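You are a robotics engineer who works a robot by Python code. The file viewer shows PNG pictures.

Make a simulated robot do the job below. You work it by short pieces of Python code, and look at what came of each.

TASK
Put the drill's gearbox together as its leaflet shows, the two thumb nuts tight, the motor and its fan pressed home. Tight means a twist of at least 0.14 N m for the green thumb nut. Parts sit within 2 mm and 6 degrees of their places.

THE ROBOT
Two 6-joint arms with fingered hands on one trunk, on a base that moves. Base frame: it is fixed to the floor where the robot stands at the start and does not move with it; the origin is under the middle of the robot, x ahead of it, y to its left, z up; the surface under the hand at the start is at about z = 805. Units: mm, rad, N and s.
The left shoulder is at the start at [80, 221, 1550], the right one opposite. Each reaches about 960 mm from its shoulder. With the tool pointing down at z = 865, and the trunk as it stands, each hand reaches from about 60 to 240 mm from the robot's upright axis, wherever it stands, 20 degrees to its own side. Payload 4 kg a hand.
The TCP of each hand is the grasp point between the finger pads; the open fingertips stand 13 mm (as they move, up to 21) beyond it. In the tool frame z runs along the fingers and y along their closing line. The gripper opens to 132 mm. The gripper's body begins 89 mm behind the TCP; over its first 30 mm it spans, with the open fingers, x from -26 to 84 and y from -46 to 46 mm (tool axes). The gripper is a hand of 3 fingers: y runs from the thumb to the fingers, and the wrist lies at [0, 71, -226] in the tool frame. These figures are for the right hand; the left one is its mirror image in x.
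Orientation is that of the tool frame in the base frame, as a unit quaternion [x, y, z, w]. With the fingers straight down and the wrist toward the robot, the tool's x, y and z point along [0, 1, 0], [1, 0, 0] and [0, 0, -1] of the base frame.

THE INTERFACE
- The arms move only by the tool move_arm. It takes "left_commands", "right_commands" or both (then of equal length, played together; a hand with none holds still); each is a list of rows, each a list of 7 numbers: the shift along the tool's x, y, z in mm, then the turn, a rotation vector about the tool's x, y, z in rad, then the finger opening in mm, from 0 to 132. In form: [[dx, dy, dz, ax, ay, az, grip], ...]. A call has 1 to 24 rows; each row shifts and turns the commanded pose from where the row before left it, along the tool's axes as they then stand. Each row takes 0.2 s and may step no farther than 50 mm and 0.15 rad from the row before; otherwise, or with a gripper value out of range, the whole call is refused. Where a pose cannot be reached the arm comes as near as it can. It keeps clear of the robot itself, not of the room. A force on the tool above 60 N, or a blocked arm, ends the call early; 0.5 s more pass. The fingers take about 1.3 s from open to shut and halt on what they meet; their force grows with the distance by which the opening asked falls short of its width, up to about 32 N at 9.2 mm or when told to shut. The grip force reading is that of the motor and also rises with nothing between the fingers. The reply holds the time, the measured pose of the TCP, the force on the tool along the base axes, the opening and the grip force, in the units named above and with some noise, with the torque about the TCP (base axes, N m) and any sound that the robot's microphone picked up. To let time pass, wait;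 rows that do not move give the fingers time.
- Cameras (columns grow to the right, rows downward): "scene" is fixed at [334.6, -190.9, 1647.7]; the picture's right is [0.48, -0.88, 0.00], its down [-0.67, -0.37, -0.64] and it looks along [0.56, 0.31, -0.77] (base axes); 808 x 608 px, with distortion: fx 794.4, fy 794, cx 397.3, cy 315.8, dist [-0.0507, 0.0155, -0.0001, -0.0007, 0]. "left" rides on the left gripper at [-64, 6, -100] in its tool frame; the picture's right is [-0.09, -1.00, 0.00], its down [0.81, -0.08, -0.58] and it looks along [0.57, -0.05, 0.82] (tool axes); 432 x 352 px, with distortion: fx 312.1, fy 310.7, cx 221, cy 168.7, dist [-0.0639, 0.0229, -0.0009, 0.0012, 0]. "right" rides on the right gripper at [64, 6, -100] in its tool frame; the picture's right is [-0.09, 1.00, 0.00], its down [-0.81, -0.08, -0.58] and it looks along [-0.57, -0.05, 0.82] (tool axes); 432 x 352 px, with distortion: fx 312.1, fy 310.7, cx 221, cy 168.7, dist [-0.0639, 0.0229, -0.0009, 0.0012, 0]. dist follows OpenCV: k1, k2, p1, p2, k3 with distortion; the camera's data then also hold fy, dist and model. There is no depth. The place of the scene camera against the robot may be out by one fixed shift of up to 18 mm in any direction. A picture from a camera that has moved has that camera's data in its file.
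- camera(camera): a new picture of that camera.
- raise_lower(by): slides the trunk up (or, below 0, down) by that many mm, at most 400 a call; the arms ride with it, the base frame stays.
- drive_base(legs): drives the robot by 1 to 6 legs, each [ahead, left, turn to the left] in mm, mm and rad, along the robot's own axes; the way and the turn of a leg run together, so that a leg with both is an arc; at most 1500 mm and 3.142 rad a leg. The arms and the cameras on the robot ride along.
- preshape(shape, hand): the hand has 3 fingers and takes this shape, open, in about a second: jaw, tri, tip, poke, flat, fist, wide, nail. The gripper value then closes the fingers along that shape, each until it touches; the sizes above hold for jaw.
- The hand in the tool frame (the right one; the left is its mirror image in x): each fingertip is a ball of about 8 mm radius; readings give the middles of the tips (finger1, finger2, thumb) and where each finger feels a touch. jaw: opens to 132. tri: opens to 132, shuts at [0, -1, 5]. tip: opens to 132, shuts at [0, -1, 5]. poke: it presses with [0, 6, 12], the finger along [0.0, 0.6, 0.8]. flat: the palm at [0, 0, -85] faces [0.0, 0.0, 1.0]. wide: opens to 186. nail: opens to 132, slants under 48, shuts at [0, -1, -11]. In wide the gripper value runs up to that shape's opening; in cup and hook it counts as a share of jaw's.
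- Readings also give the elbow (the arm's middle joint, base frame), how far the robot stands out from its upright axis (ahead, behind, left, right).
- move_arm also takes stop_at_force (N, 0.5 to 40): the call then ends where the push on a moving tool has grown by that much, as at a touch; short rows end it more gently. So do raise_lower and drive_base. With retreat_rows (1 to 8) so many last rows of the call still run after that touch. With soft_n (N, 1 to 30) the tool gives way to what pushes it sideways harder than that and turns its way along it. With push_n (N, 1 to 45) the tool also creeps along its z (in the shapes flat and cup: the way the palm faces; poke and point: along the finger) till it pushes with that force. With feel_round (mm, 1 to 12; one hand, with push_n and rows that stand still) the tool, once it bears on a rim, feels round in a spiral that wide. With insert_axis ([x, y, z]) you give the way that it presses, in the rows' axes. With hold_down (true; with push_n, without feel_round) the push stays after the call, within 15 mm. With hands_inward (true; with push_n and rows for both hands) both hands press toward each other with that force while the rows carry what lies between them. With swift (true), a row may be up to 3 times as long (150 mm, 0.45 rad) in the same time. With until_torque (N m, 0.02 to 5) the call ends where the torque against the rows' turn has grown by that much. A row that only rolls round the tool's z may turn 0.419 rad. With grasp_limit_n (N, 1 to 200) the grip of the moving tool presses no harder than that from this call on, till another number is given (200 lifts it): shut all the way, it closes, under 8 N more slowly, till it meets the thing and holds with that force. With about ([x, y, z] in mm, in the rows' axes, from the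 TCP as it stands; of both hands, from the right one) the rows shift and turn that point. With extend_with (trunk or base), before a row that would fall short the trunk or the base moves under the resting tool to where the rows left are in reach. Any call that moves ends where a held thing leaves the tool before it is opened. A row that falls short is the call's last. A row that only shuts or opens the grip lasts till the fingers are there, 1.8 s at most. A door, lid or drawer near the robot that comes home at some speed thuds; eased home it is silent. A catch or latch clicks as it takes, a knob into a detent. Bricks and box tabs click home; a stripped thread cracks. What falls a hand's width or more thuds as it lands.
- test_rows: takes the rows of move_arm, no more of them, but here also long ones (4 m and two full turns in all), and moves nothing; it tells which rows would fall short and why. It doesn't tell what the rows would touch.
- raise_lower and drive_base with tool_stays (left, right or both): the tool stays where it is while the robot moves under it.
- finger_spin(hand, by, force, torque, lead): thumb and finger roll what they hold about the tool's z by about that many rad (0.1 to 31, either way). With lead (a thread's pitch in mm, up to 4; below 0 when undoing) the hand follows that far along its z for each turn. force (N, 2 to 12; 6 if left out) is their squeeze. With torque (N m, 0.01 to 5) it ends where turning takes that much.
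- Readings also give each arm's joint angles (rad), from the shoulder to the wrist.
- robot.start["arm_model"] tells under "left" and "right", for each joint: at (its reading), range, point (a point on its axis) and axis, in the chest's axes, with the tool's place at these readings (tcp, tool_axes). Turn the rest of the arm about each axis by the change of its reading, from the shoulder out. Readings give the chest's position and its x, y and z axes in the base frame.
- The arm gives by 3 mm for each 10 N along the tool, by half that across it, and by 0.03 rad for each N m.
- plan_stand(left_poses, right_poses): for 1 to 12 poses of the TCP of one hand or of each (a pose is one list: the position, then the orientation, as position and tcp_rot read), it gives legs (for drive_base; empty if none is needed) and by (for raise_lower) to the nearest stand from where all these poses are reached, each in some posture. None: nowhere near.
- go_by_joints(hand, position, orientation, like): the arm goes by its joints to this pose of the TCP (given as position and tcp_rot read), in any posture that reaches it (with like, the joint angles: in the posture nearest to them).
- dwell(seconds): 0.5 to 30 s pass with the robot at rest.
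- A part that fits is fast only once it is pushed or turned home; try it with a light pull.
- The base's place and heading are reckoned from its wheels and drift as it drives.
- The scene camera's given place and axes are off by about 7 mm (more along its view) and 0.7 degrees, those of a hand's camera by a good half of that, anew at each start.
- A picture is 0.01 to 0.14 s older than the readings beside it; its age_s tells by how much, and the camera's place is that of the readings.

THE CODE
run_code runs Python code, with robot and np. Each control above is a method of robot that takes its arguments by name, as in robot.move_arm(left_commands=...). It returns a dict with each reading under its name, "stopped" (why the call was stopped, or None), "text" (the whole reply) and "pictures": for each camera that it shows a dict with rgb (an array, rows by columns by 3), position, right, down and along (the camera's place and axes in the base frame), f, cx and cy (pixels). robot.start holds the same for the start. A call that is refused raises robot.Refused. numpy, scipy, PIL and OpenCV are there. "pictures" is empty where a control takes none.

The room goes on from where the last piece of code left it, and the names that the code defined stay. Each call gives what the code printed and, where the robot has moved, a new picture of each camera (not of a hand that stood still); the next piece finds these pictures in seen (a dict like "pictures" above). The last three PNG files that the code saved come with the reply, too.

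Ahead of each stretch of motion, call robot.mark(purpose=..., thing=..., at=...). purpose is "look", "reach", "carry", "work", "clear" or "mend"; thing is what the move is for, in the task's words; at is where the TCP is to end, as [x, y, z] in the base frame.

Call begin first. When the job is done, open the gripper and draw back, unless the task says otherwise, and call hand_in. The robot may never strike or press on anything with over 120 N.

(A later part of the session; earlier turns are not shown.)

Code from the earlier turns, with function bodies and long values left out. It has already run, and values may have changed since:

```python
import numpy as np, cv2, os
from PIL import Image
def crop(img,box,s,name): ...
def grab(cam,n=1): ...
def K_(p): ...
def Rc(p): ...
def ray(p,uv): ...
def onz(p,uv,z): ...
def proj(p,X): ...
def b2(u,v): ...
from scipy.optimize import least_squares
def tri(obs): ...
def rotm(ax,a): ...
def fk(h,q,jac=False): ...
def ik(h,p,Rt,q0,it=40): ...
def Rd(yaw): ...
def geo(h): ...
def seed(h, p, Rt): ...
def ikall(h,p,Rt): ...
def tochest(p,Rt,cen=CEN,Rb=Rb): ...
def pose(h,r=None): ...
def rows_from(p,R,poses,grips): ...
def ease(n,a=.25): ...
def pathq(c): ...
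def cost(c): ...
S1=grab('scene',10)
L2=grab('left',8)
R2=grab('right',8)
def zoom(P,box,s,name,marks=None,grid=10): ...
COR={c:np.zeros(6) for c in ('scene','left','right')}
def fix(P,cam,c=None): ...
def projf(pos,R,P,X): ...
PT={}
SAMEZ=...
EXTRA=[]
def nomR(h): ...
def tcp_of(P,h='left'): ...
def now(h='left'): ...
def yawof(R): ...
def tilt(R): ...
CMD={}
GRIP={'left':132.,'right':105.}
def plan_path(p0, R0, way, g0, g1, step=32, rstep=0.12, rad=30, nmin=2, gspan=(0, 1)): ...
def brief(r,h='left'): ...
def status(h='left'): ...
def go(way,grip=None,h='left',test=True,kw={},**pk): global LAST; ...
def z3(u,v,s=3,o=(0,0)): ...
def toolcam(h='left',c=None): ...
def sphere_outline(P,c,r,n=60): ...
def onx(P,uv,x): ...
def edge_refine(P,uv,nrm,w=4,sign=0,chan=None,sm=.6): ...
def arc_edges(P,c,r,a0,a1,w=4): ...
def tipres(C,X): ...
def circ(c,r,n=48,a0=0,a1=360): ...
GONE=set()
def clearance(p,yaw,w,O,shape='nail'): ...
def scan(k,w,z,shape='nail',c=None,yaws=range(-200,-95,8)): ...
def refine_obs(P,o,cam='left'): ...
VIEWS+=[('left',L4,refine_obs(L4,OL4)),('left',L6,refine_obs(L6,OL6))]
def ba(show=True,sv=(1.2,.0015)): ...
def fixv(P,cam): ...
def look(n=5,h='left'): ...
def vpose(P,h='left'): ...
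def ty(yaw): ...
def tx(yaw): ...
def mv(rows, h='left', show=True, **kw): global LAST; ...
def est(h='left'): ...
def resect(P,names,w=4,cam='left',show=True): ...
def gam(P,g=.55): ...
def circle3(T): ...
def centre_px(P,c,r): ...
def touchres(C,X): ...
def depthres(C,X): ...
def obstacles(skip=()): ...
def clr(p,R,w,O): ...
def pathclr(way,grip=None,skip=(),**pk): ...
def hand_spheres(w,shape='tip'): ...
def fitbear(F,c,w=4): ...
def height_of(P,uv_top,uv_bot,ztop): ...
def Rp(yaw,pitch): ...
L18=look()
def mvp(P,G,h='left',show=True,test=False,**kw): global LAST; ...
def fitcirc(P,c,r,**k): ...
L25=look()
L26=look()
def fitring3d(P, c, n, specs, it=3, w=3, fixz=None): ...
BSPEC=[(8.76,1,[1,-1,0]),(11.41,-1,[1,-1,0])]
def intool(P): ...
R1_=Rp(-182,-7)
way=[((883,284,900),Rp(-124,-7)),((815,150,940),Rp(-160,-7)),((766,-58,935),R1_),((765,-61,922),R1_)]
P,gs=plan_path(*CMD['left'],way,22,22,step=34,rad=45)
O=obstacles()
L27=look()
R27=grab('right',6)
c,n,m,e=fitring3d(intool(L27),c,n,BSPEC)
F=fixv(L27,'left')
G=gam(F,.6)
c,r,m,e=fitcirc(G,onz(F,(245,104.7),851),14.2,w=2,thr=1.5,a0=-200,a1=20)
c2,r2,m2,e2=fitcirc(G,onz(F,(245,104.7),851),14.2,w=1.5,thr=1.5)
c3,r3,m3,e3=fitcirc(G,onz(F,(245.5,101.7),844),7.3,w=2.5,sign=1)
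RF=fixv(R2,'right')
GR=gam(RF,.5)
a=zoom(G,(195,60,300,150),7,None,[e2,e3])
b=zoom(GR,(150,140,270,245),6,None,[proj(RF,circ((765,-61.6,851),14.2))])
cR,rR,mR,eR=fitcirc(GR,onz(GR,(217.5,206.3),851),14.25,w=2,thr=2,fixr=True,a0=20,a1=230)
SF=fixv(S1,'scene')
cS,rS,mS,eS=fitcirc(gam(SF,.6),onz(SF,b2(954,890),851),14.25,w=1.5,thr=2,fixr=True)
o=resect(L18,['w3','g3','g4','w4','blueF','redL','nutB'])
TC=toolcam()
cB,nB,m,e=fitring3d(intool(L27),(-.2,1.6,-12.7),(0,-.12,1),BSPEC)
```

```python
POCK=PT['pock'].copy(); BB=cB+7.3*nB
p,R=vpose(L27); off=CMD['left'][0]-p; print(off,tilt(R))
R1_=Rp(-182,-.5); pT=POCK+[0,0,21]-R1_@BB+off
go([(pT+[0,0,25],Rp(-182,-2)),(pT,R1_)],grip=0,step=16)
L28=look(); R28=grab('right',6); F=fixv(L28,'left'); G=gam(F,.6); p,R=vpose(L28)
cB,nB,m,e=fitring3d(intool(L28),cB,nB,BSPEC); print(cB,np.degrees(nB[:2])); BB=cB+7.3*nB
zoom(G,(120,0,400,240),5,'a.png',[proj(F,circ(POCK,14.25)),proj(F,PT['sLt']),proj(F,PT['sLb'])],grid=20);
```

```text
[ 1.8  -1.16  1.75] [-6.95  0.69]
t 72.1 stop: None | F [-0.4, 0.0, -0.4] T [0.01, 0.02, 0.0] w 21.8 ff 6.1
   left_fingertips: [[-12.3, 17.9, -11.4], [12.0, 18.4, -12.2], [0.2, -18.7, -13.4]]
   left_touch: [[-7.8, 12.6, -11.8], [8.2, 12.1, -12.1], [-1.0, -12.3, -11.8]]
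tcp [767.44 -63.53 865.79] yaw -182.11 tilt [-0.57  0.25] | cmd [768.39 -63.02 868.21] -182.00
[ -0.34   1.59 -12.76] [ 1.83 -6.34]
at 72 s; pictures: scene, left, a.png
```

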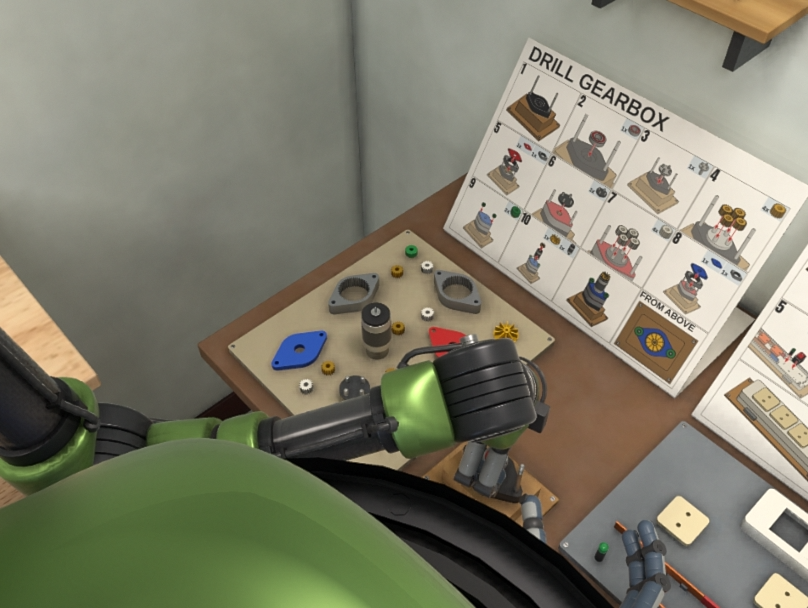

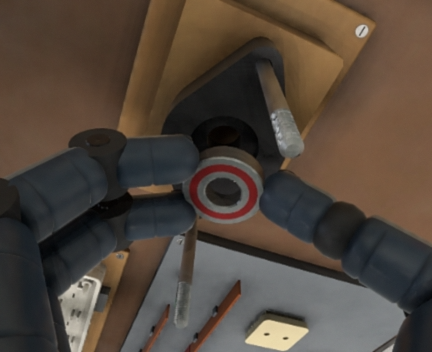

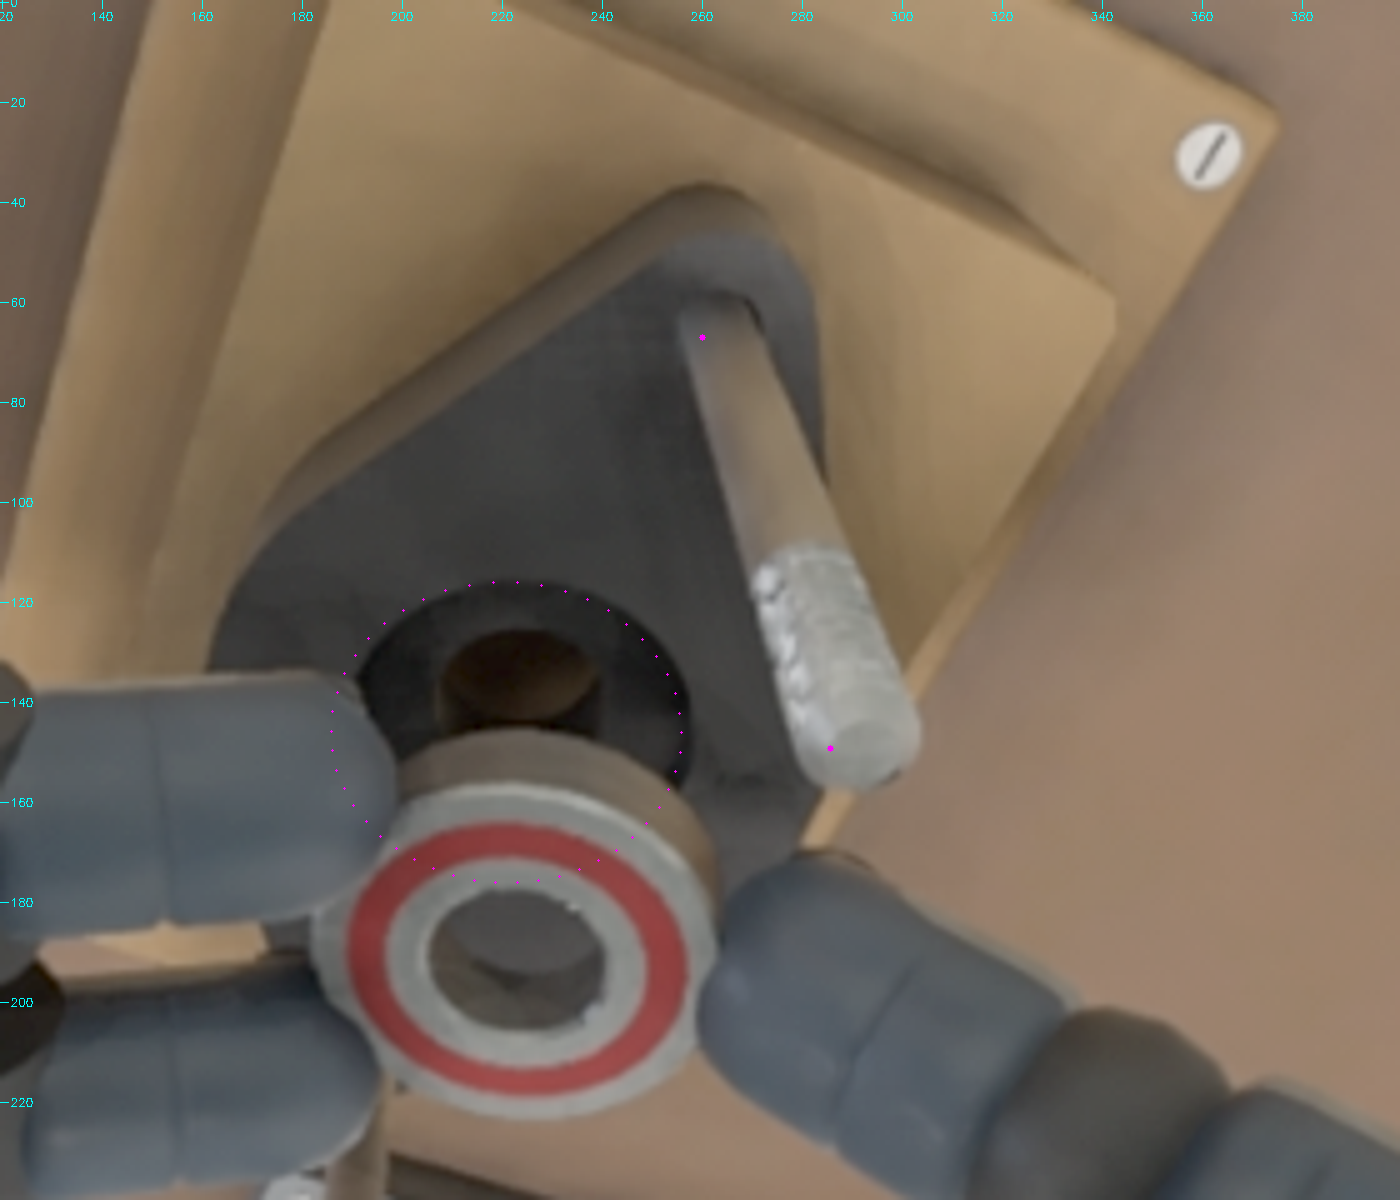

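```python
c2,r2,m2,e2=fitcirc(G,POCK+[1,0,0],14.27,w=3,thr=1.5,a0=-10,a1=165,sign=1,fixr=True); print(c2,m2,len(e2))
cs,rs,ms,es=fitcirc(G,onz(G,(293.8,149.5),PT['sLt'][2]),1.3,w=2,thr=.8); print(cs,rs,ms,proj(G,cs))
a=zoom(G,(160,285,205,335),14,None); b=zoom(G,(270,125,315,175),14,None,[es]); c_=zoom(G,(100,235,145,285),14,None)
Image.fromarray(np.hstack([a,b,c_])).save('a.png')
zoom(G,(170,100,280,170),9,'b.png',[e2]);
```

```text
[766.89 -61.58 850.97] 0.04204281019280387 48
[778.84 -27.96 907.04] 1.5104044472887872 0.04661523195353057 [292.31 150.42]
at 72 s; pictures: a.png, b.png
```

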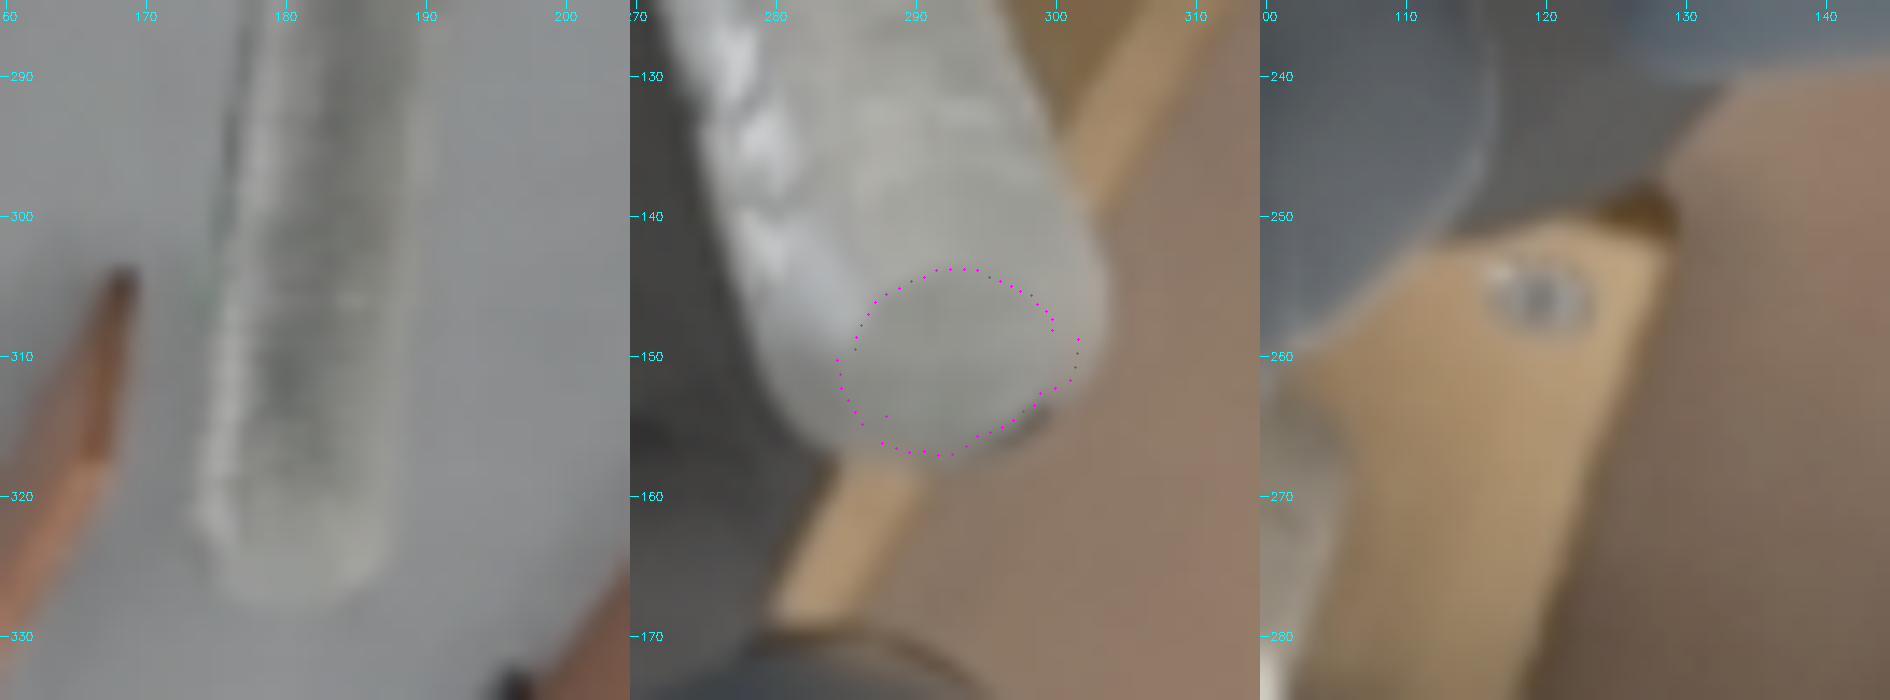

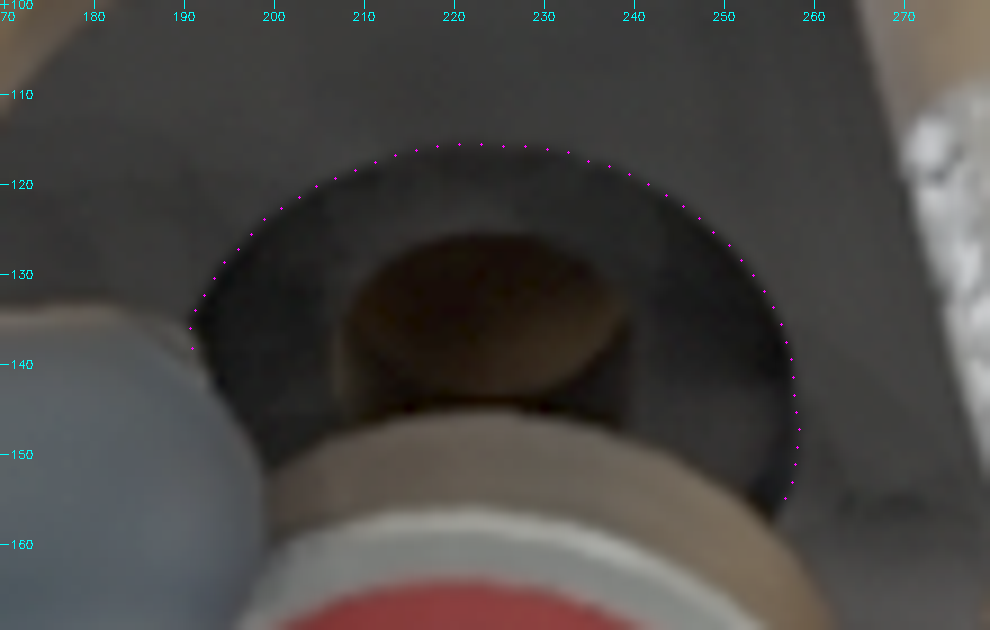

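```python
VIEWS.append(('left',L28,dict(b2=(361.4,30.5),b4=(119.6,255.9),sLt=(292.4,150.4),sRt=(180.4,325.8),pock=tuple(proj(F,c2)))))
ba(show=False); TC=toolcam(); POCK=PT['pock'].copy()
for P_,(c_,P2,o) in ((L27,VIEWS[-3]),(L28,VIEWS[-1])): print(np.array([proj(fixv(P2,'left'),PT[k])-o[k] for k in o]).round(2).tolist())
print(POCK,PT['sLt'],PT['sRt'],np.linalg.norm(PT['sLt']-PT['sRt']),COR['left'][:3],np.degrees(COR['left'][3:]))
cB,nB,m,e=fitring3d(intool(L28),cB,nB,BSPEC); BB=cB+7.3*nB; p,R=vpose(L28); d=POCK-(p+R@BB); print('to go',d,'bearing tilt',np.degrees((R@nB)[:2]))
robot.mark(purpose='carry',thing='bearing',at=[float(POCK[0]),float(POCK[1]),848])
mv([((d[0]*.6,d[1]*.6,-4),0),((d[0]*.4,d[1]*.4,-6),0),((0,0,-3),0),((0,0,-1.5),0)])
L29=look(); R29=grab('right',6); F=fixv(L29,'left'); G=gam(F,.6)
zoom(G,(120,30,400,270),5,'a.png',[proj(F,circ(POCK,14.25)),proj(F,PT['sLt']),proj(F,PT['b2'])],grid=20);
```

```text
[[-0.04, -0.08], [0.22, 0.57], [0.03, -0.19], [0.06, -0.07], [-0.27, -0.0]]
[[0.19, 0.07], [-1.16, -89.51], [-0.12, 0.01], [0.06, -0.1], [0.45, 0.66]]
[765.8  -61.99 850.34] [777.59 -27.94 907.06] [754.16 -96.28 907.11] 72.24768583703738 [-2.07 -5.7   3.81] [ 0.25  0.09 -0.32]
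to go [ -0.7    0.91 -21.37] bearing tilt [ 5.71 -1.7 ]
t 73.3 stop: None | F [0.3, -0.2, 0.7] T [0.01, -0.03, -0.01] w 21.9 ff 6.2
   left_fingertips: [[-12.3, 17.9, -11.4], [12.0, 18.4, -12.2], [0.2, -18.7, -13.4]]
   left_touch: [[-8.1, 12.1, -12.3], [7.0, 12.0, -12.1], [-1.2, -12.1, -12.3]]
   est [767.13 -61.76 851.81] moved [ -1.23   1.06 -14.64] cmd [767.69 -62.12 853.71] yaw -182.02
at 73 s; pictures: scene, left, a.png
```

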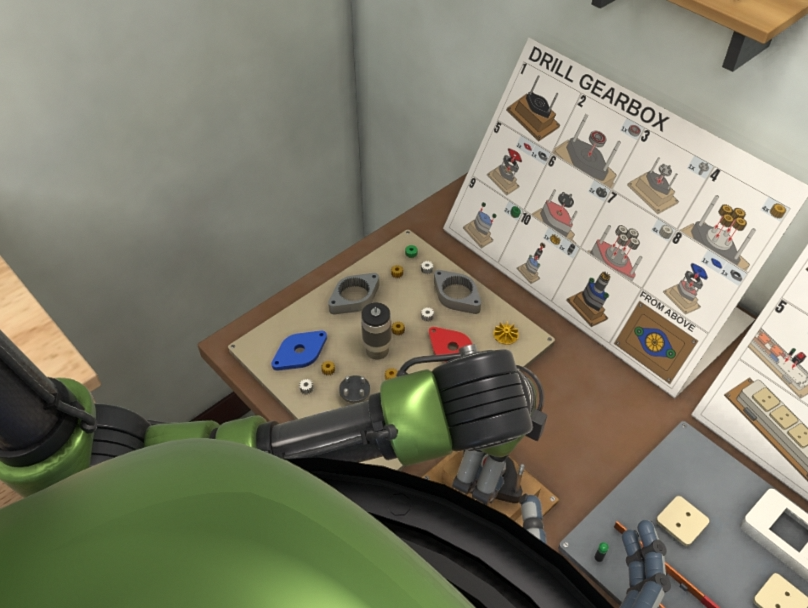

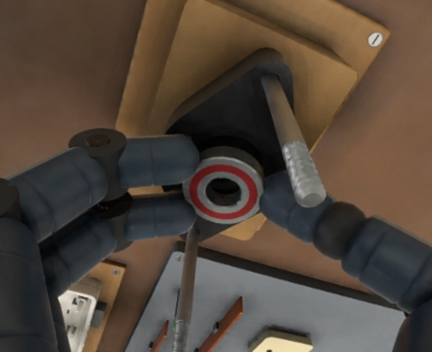

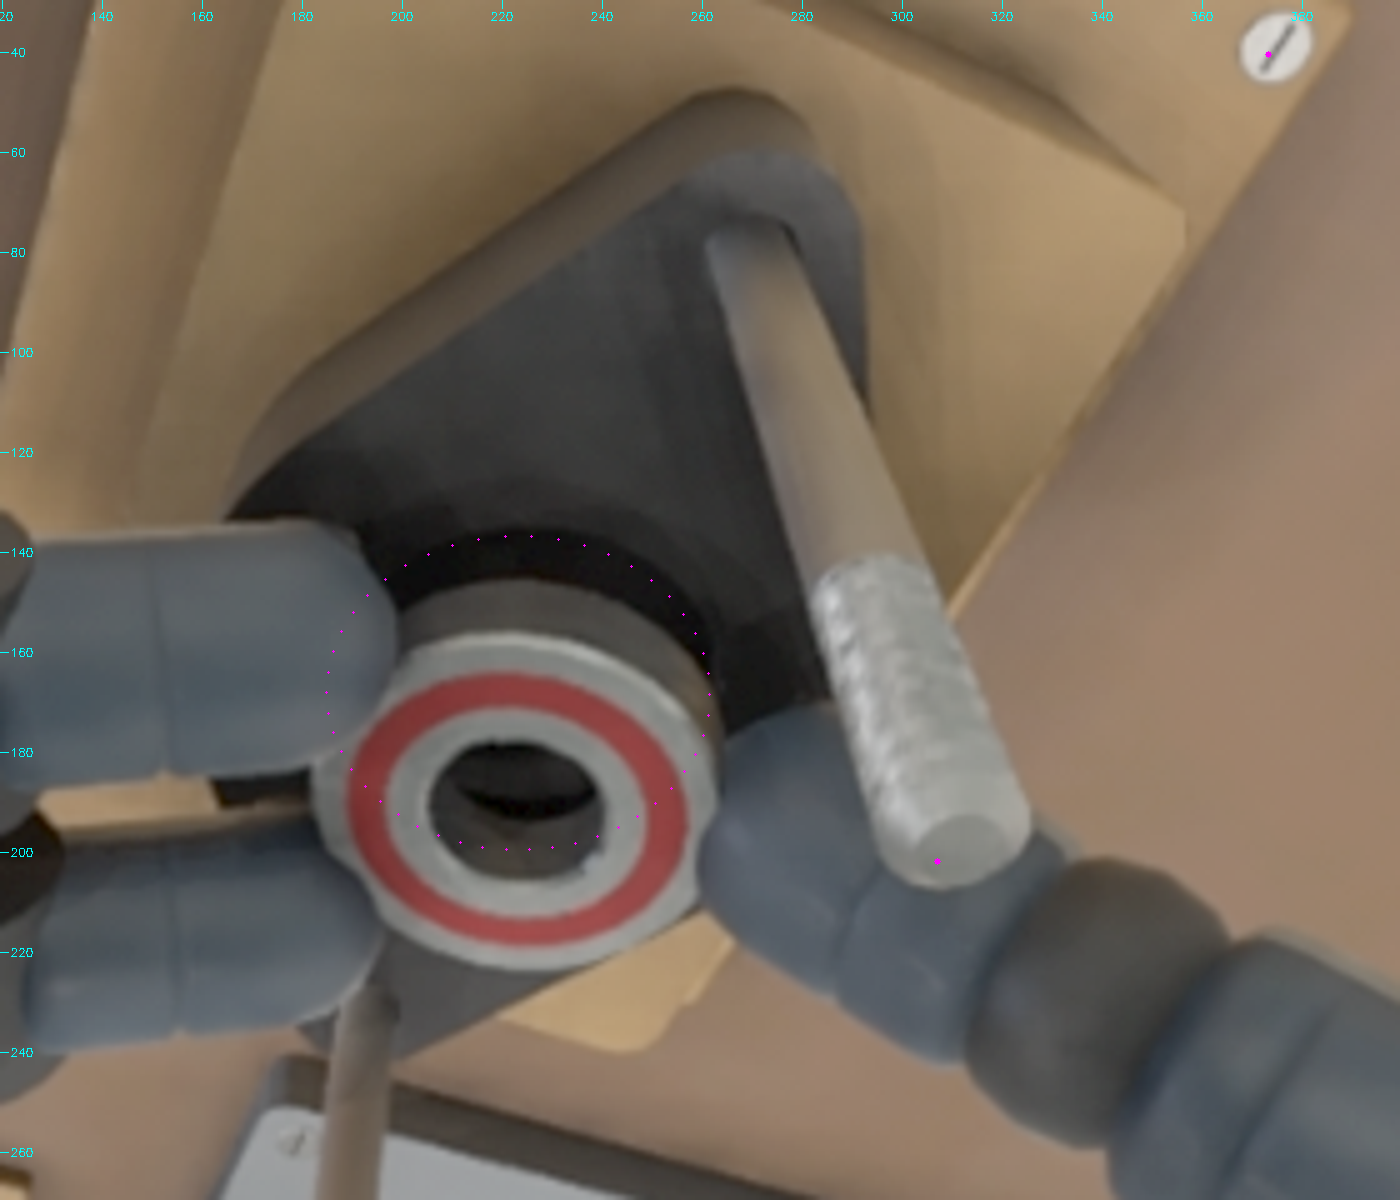

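```python
VIEWS[-1][2].pop('b4')
def solve_dv(P,o,cam='left',show=True):
    d0=np.r_[(P['rd']-tcp_of(P,cam)[0])*.5,0,0,0]
    def f(d):
        P['dv']=d; return np.r_[((proj(fixv(P,cam),np.array([PT[k] for k in o]))-np.array(list(o.values())))/.3).ravel(),(d-d0)/np.array([.8]*3+[.0012]*3)]
    s=least_squares(f,d0,loss='soft_l1',f_scale=2); P['dv']=s.x
    if show: print('loc',list(o),'dv-prior',s.x[:3]-d0[:3],np.degrees(s.x[3:]),'res',np.abs(s.fun[:-6]*.3).max().round(2),'tcp',vpose(P,cam)[0])
    return o
def det(P,k,r,uv=None,g=.6,**kw):
    F=gam(fixv(P,'left'),g); c0=PT[k] if uv is None else onz(F,uv,PT[k][2]); c,rr,m,e=fitcirc(F,c0,r,**kw); return tuple(proj(F,c)),round(float(rr),2),round(m,2),len(e)
print(det(L28,'b2',3,sign=-1,w=3),det(L27,'b2',3,sign=-1,w=3))
a=det(L29,'b2',3,sign=-1,w=4); b=det(L29,'sLt',1.5,uv=(312.2,199.3),w=2,thr=.8); c=det(L29,'pock',14.27,w=3,thr=1.2,a0=15,a1=125,sign=1,fixr=True); print(a,b,c)
VIEWS.append(('left',L29,dict(b2=a[0],sLt=b[0],pock=c[0])))
ba(show=False); TC=toolcam(); POCK=PT['pock'].copy()
for c_,P2,o in VIEWS[-4:]: print(np.array([proj(fixv(P2,'left'),PT[k])-o[k] for k in o]).round(2).tolist())
print(POCK,PT['sLt'],PT['sRt'],np.linalg.norm(PT['sLt']-PT['sRt']),COR['left'][:3],np.degrees(COR['left'][3:]))
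cB,nB,m,e=fitring3d(intool(L29),cB,nB,BSPEC); BB=cB+7.3*nB; p,R=vpose(L29); d=POCK-(p+R@BB); print('to go',d,'bearing tilt',np.degrees((R@nB)[:2]))
```

```text
((np.float64(361.3813222928251), np.float64(30.72022303758925)), 2.85, 0.04, 48) ((np.float64(358.3159679902534), np.float64(24.552796552431374)), 2.88, 0.02, 48)
((np.float64(374.82502641255803), np.float64(39.01650672538443)), 2.84, 0.04, 48) ((np.float64(311.9026736306612), np.float64(199.87895689529446)), 1.52, 0.04, 47) ((np.float64(225.01498966675842), np.float64(168.67973278976453)), 14.27, 0.08, 48)
[[-0.03, 0.05], [-0.1, 0.05], [0.14, -0.22], [0.04, -0.01], [-0.07, 0.05]]
[[-0.05, 0.05], [-0.0, 0.01], [0.01, 0.03], [-0.02, 0.03], [0.08, -0.05], [-0.01, -0.06], [-0.02, -0.02]]
[[0.13, -0.07], [-0.04, 0.03], [-0.12, -0.09], [0.12, 0.09]]
[[0.06, -0.0], [-0.03, -0.07], [0.01, 0.2]]
[766.13 -61.38 850.72] [777.71 -27.44 907.38] [754.7  -95.53 907.37] 71.86843985125503 [-2.22 -5.76  3.78] [ 0.21  0.16 -0.31]
to go [ 0.11  0.44 -6.66] bearing tilt [ 5.87 -1.66]
at 73 s; pictures: none, as the robot has not moved
```

```python
mv([((.2,.45,-1.5),0),((0,0,-1.2),0)],show=False)
mv([((0,0,-.3),0),((0,0,0),0),((0,0,0),0),((0,0,0),0),((0,0,0),0)],push_n=2.5)
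L30=look()
def locjig(P,pock=True):
    p_=fixv(P,'left'); o={}
    a=det(P,'b2',2.85,sign=-1,w=4); 
    if a[3]>30 and a[2]<.15: o['b2']=a[0]; solve_dv(P,o,show=False)
    best=None; u0=proj(fixv(P,'left'),PT['sLt'])
    for du in (-5,0,5):
        for dv_ in (-5,0,5):
            b=det(P,'sLt',1.5,uv=u0+[du,dv_],w=2.5,thr=.8); sc=b[2]+abs(b[1]-1.5)*.5+(48-b[3])*.01
            if best is None or sc<best[0]: best=(sc,b)
    print('b2',a[1:],'sLt',best[1][1:])
    if best[0]<.25: o['sLt']=best[1][0]
    return solve_dv(P,o)
locjig(L30); F=fixv(L30,'left'); G=gam(F,.6)
cB,nB,m,e=fitring3d(intool(L30),cB,nB,BSPEC); BB=cB+7.3*nB; p,R=vpose(L30); d=POCK-(p+R@BB); print('to go',d,'bearing tilt',np.degrees((R@nB)[:2]))
zoom(G,(150,110,350,250),6,'a.png',[proj(F,circ(POCK,14.25)),proj(F,PT['sLt'])],grid=20);
```

```text
t 75.3 stop: None | F [-0.4, 0.1, 2.9] T [0.01, -0.05, 0.0] w 21.6 ff 6.0
   left_mean force: [0.03, -0.8, 2.17]
   left_fingertips: [[-12.3, 17.9, -11.4], [11.5, 17.7, -10.3], [0.2, -18.7, -13.4]]
   left_touch: [[-8.6, 12.7, -10.3], [8.2, 13.1, -11.0], [-0.6, -13.4, -8.8]]
   est [768.2  -61.78 850.11] moved [ 0.29  0.   -0.3 ] cmd [768.2  -61.78 850.11] yaw -182.11
b2 (2.89, 0.03, 48) sLt (1.53, 0.03, 47)
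loc ['b2', 'sLt'] dv-prior [-0.89  0.03 -1.06] [-0.01 -0.01 -0.01] res 0.05 tcp [767.31 -61.75 849.05]
to go [-0.31  0.03 -3.68] bearing tilt [7.7  0.94]
at 75 s; pictures: scene, a.png
```

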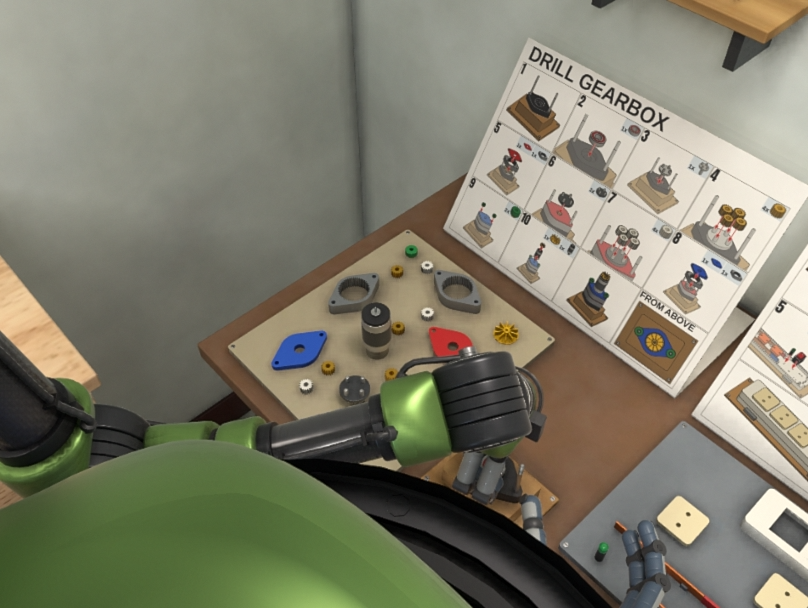

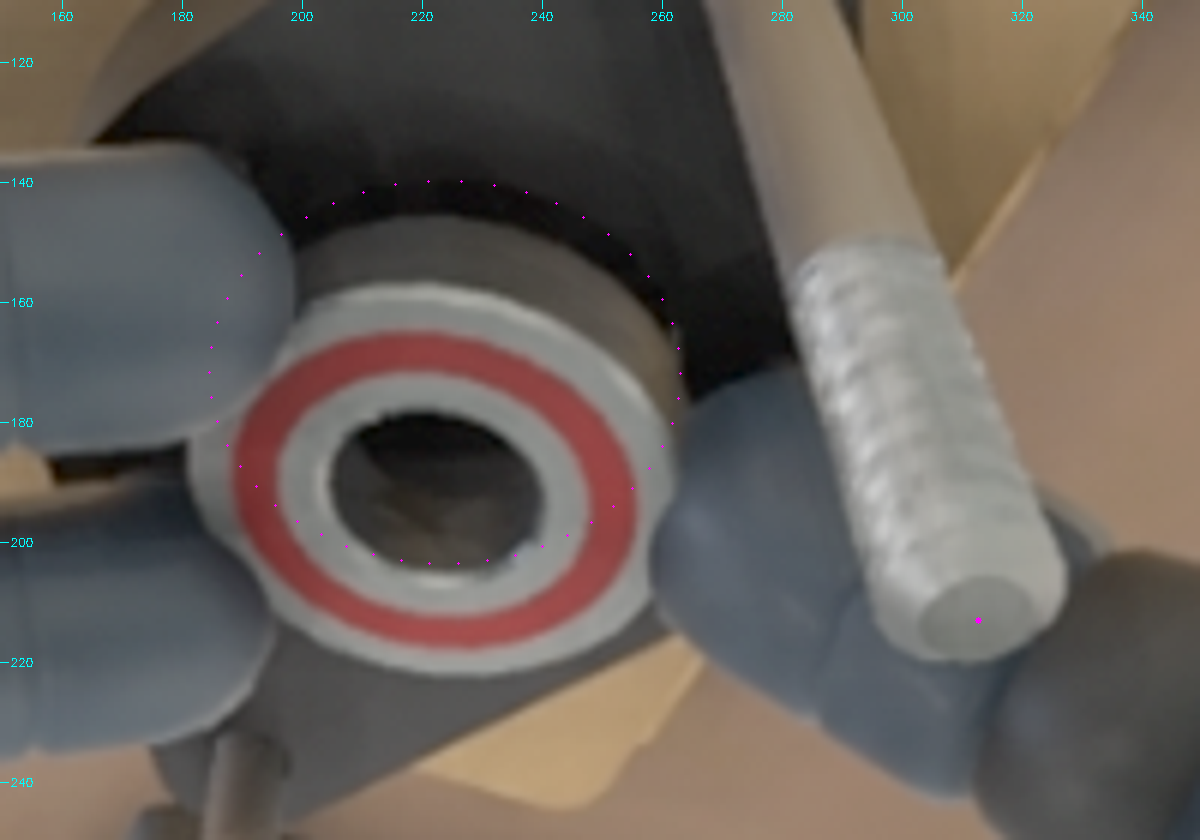

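```python
mv([((0,0,0),27),((0,0,0),27)],push_n=2)
L31=look(); locjig(L31); F=fixv(L31,'left'); G=gam(F,.6); R31=grab('right',6)
a=zoom(G,(150,110,350,250),5,None,[proj(F,circ(POCK+[0,0,2],11.41)),proj(F,PT['sLt'])],grid=20); b=zoom(gam(R31,.6),(160,150,260,250),7,None)
Image.fromarray(np.hstack([a,b])).save('a.png')
```

```text
t 76.3 stop: None | F [-0.9, -0.4, 1.6] T [0.0, -0.03, 0.03] w 26.2 ff 0.0
   left_mean force: [-0.6, 0.03, 1.16]
   left_fingertips: [[-12.5, 21.3, -11.4], [11.8, 20.4, -10.6], [0.1, -20.4, -13.4]]
   left_touch: [-, -, [1.0, -19.4, -3.2]]
   est [768.09 -61.5  849.94] moved [-0.11  0.28 -0.17] cmd [768.09 -61.5  849.94] yaw -182.09
b2 (2.9, 0.03, 48) sLt (1.53, 0.04, 48)
loc ['b2', 'sLt'] dv-prior [-0.89  0.08 -1.11] [-0.   -0.01 -0.01] res 0.06 tcp [767.2  -61.42 848.83]
at 76 s; pictures: scene, left, a.png
```

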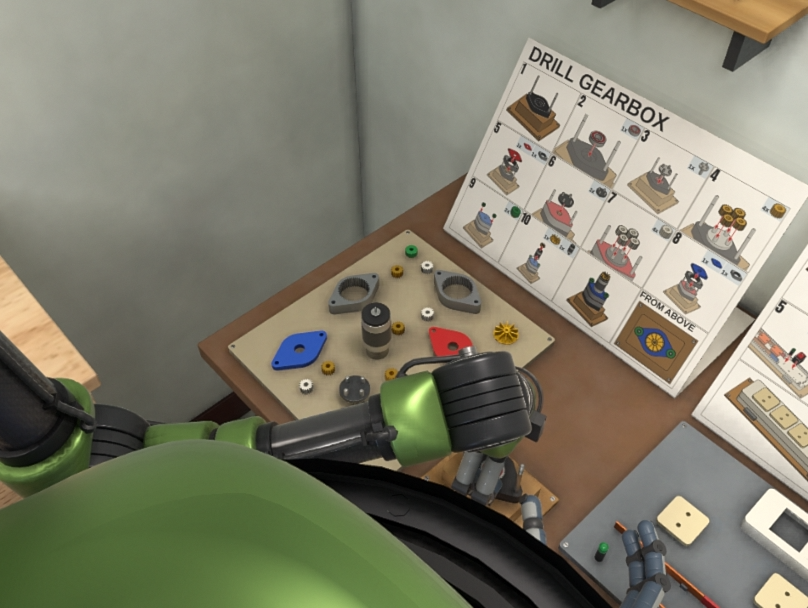

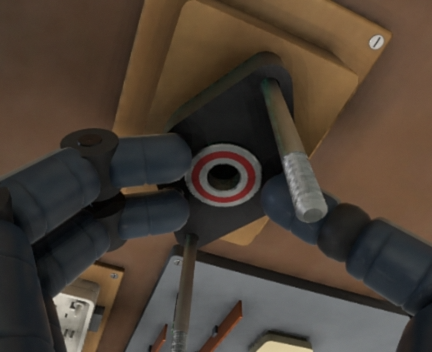

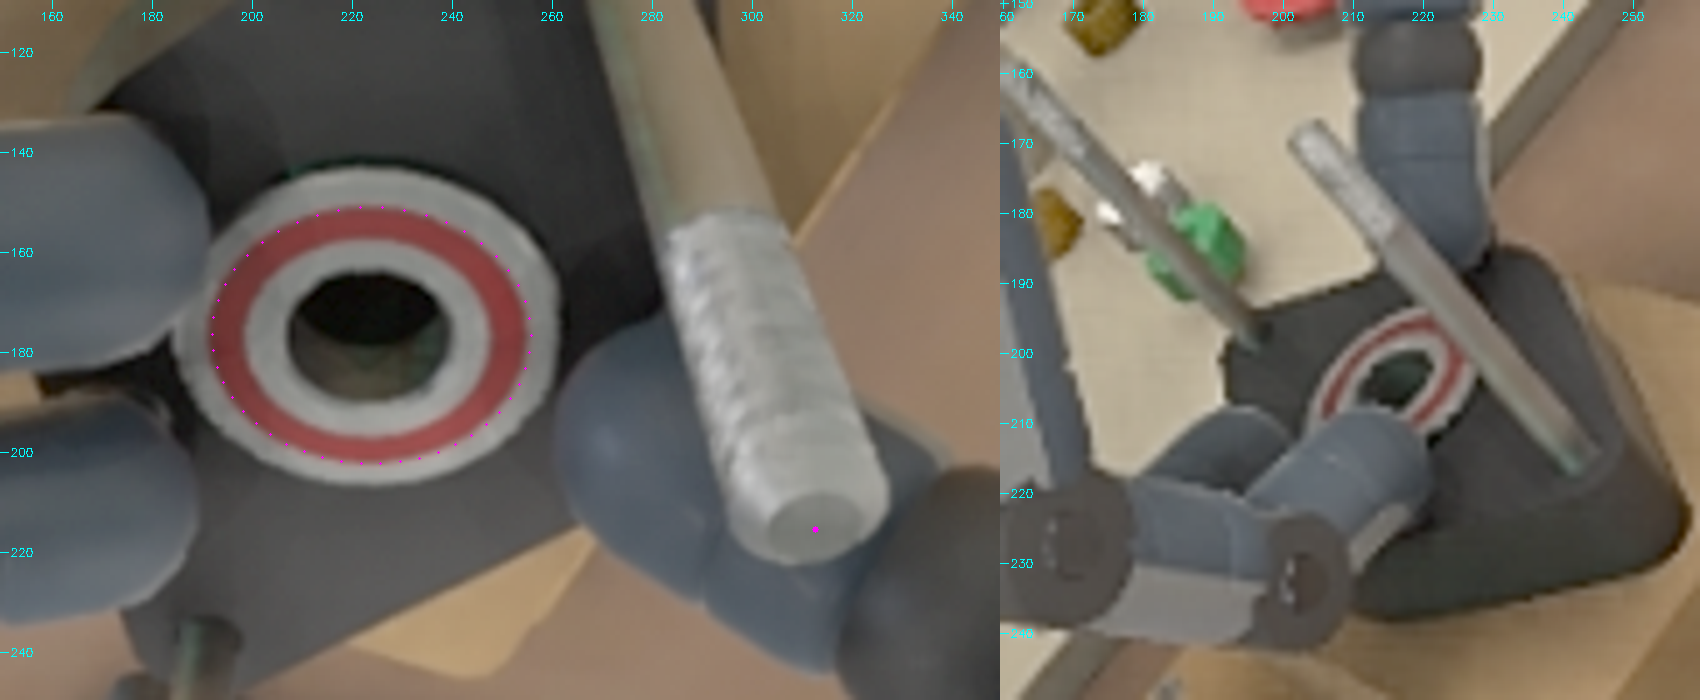

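```python
def axis_z(P,uv,xy):
    d=ray(P,uv)[0]; o=P['position']; t=((np.array(xy[:2])-o[:2])@d[:2])/(d[:2]@d[:2]); X=o+d*t; return X[2],np.linalg.norm(X[:2]-xy[:2])
for P_,kw in ((L27,{}),(L28,dict(a0=0,a1=180,fixr=True))):
    F=gam(fixv(P_,'left'),.6); c,r,m,e=fitcirc(F,POCK-[0,0,5.5],7.05,w=2.5,sign=1 if P_ is L27 else 0,thr=1.5,**kw); print('floor',axis_z(F,proj(F,c),POCK),r,m)
F=fixv(L31,'left'); c,info,e=fitbear(F,POCK+[0,0,2]); print('bearing top',axis_z(F,proj(F,c),POCK),info)
c,n,m,e=fitring3d(F,c,(0,0,1),BSPEC); print(c,np.degrees(n[:2]))
RF=fixv(R2,'right'); RF['rgb']=R31['rgb']; c,r,m,e=fitcirc(RF,POCK+[0,0,2],11.4,w=2,sign=-1,chan=[1,-1,0],fixr=True); print('right',axis_z(RF,proj(RF,c),POCK),len(e))
print(PT['bear'][2]-PT['matB'][2],POCK)
# rectified leaflet
src=np.float32([(523.2,61.2),(788.5,207),(449.3,227.5),(671,385.5)])
und=lambda q:cv2.undistortPoints(np.float32(q).reshape(-1,1,2),K_(S1),np.array(S1['dist']),P=K_(S1)).reshape(-1,2)
im=cv2.undistort(S1['rgb'],K_(S1),np.array(S1['dist']))
H=cv2.getPerspectiveTransform(und(src),np.float32([(20,20),(1620,20),(20,1220),(1620,1220)]))
LEAF=cv2.warpPerspective(im,H,(1640,1240),flags=cv2.INTER_CUBIC); Image.fromarray(LEAF).save('a.png')
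```

```text
floor (np.float64(845.1622442095062), np.float64(0.09357206880693703)) 7.024364328427438 0.04208272149740688
floor (np.float64(844.5252506797882), np.float64(0.08302756421951442)) 7.05 0.06849370184807757
bearing top (np.float64(852.6629713547961), np.float64(0.2812942807012151)) (np.float64(8.76), np.float64(11.39), 0.03, 0.03)
[765.86 -61.61 852.36] [0.  0.4]
right (np.float64(854.2933301944217), np.float64(0.9115372736100199)) 35
7.548032574500212 [766.13 -61.38 850.72]
at 76 s; pictures: a.png
```

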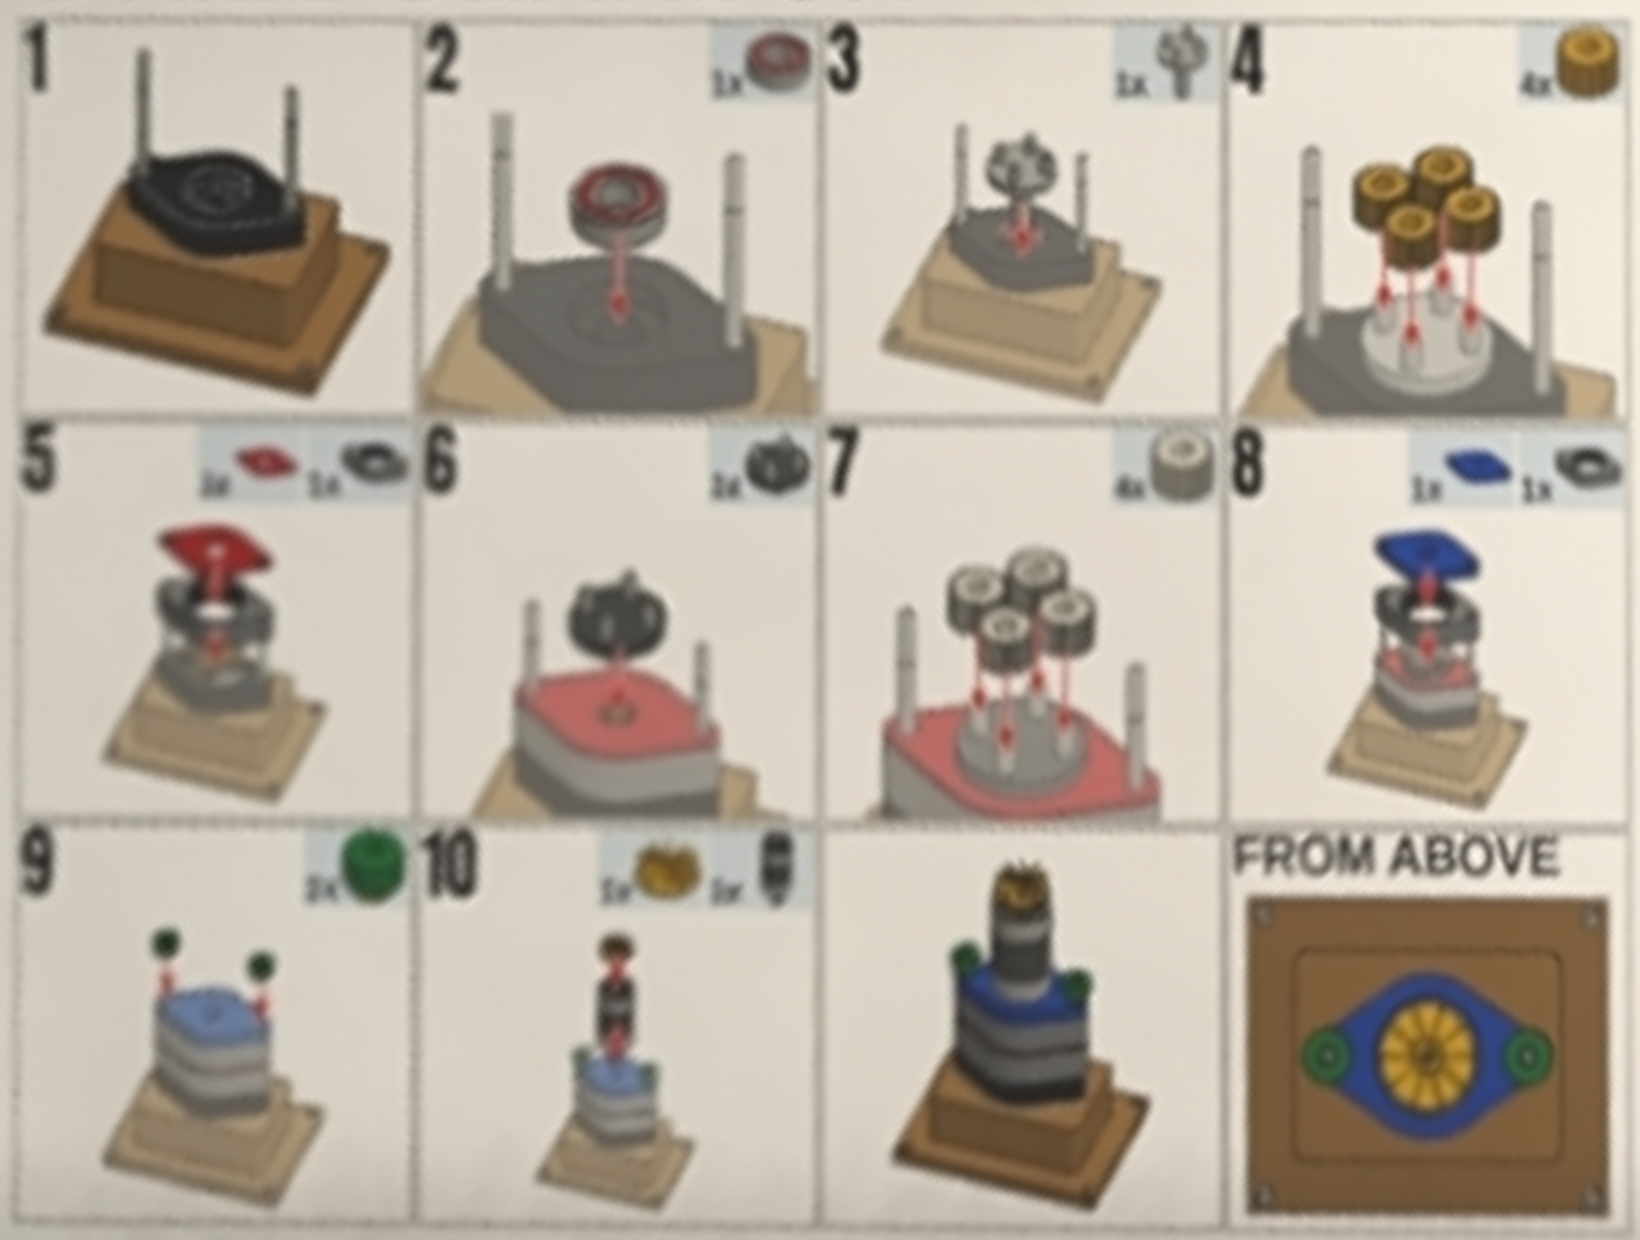

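```python
a=zoom(gam(L18,.7),(70,265,160,340),9,None); b=zoom(gam(L18,.7),(115,170,205,245),9,None)
c=zoom(gam(L2,.7),(55,115,115,165),13.5,None); d=zoom(gam(L2,.7),(120,75,180,125),13.5,None)
Image.fromarray(np.vstack([np.hstack([a,b]),np.hstack([c,d])])).save('a.png')
a=zoom(S1,(365,390,415,440),14,None); b=zoom(S1,(330,365,380,415),14,None)
Image.fromarray(np.hstack([a,b])).save('b.png')
zoom(gam(R2,.7),(112,178,176,234),16,'c.png');
```

```text
at 76 s; pictures: a.png, b.png, c.png
```

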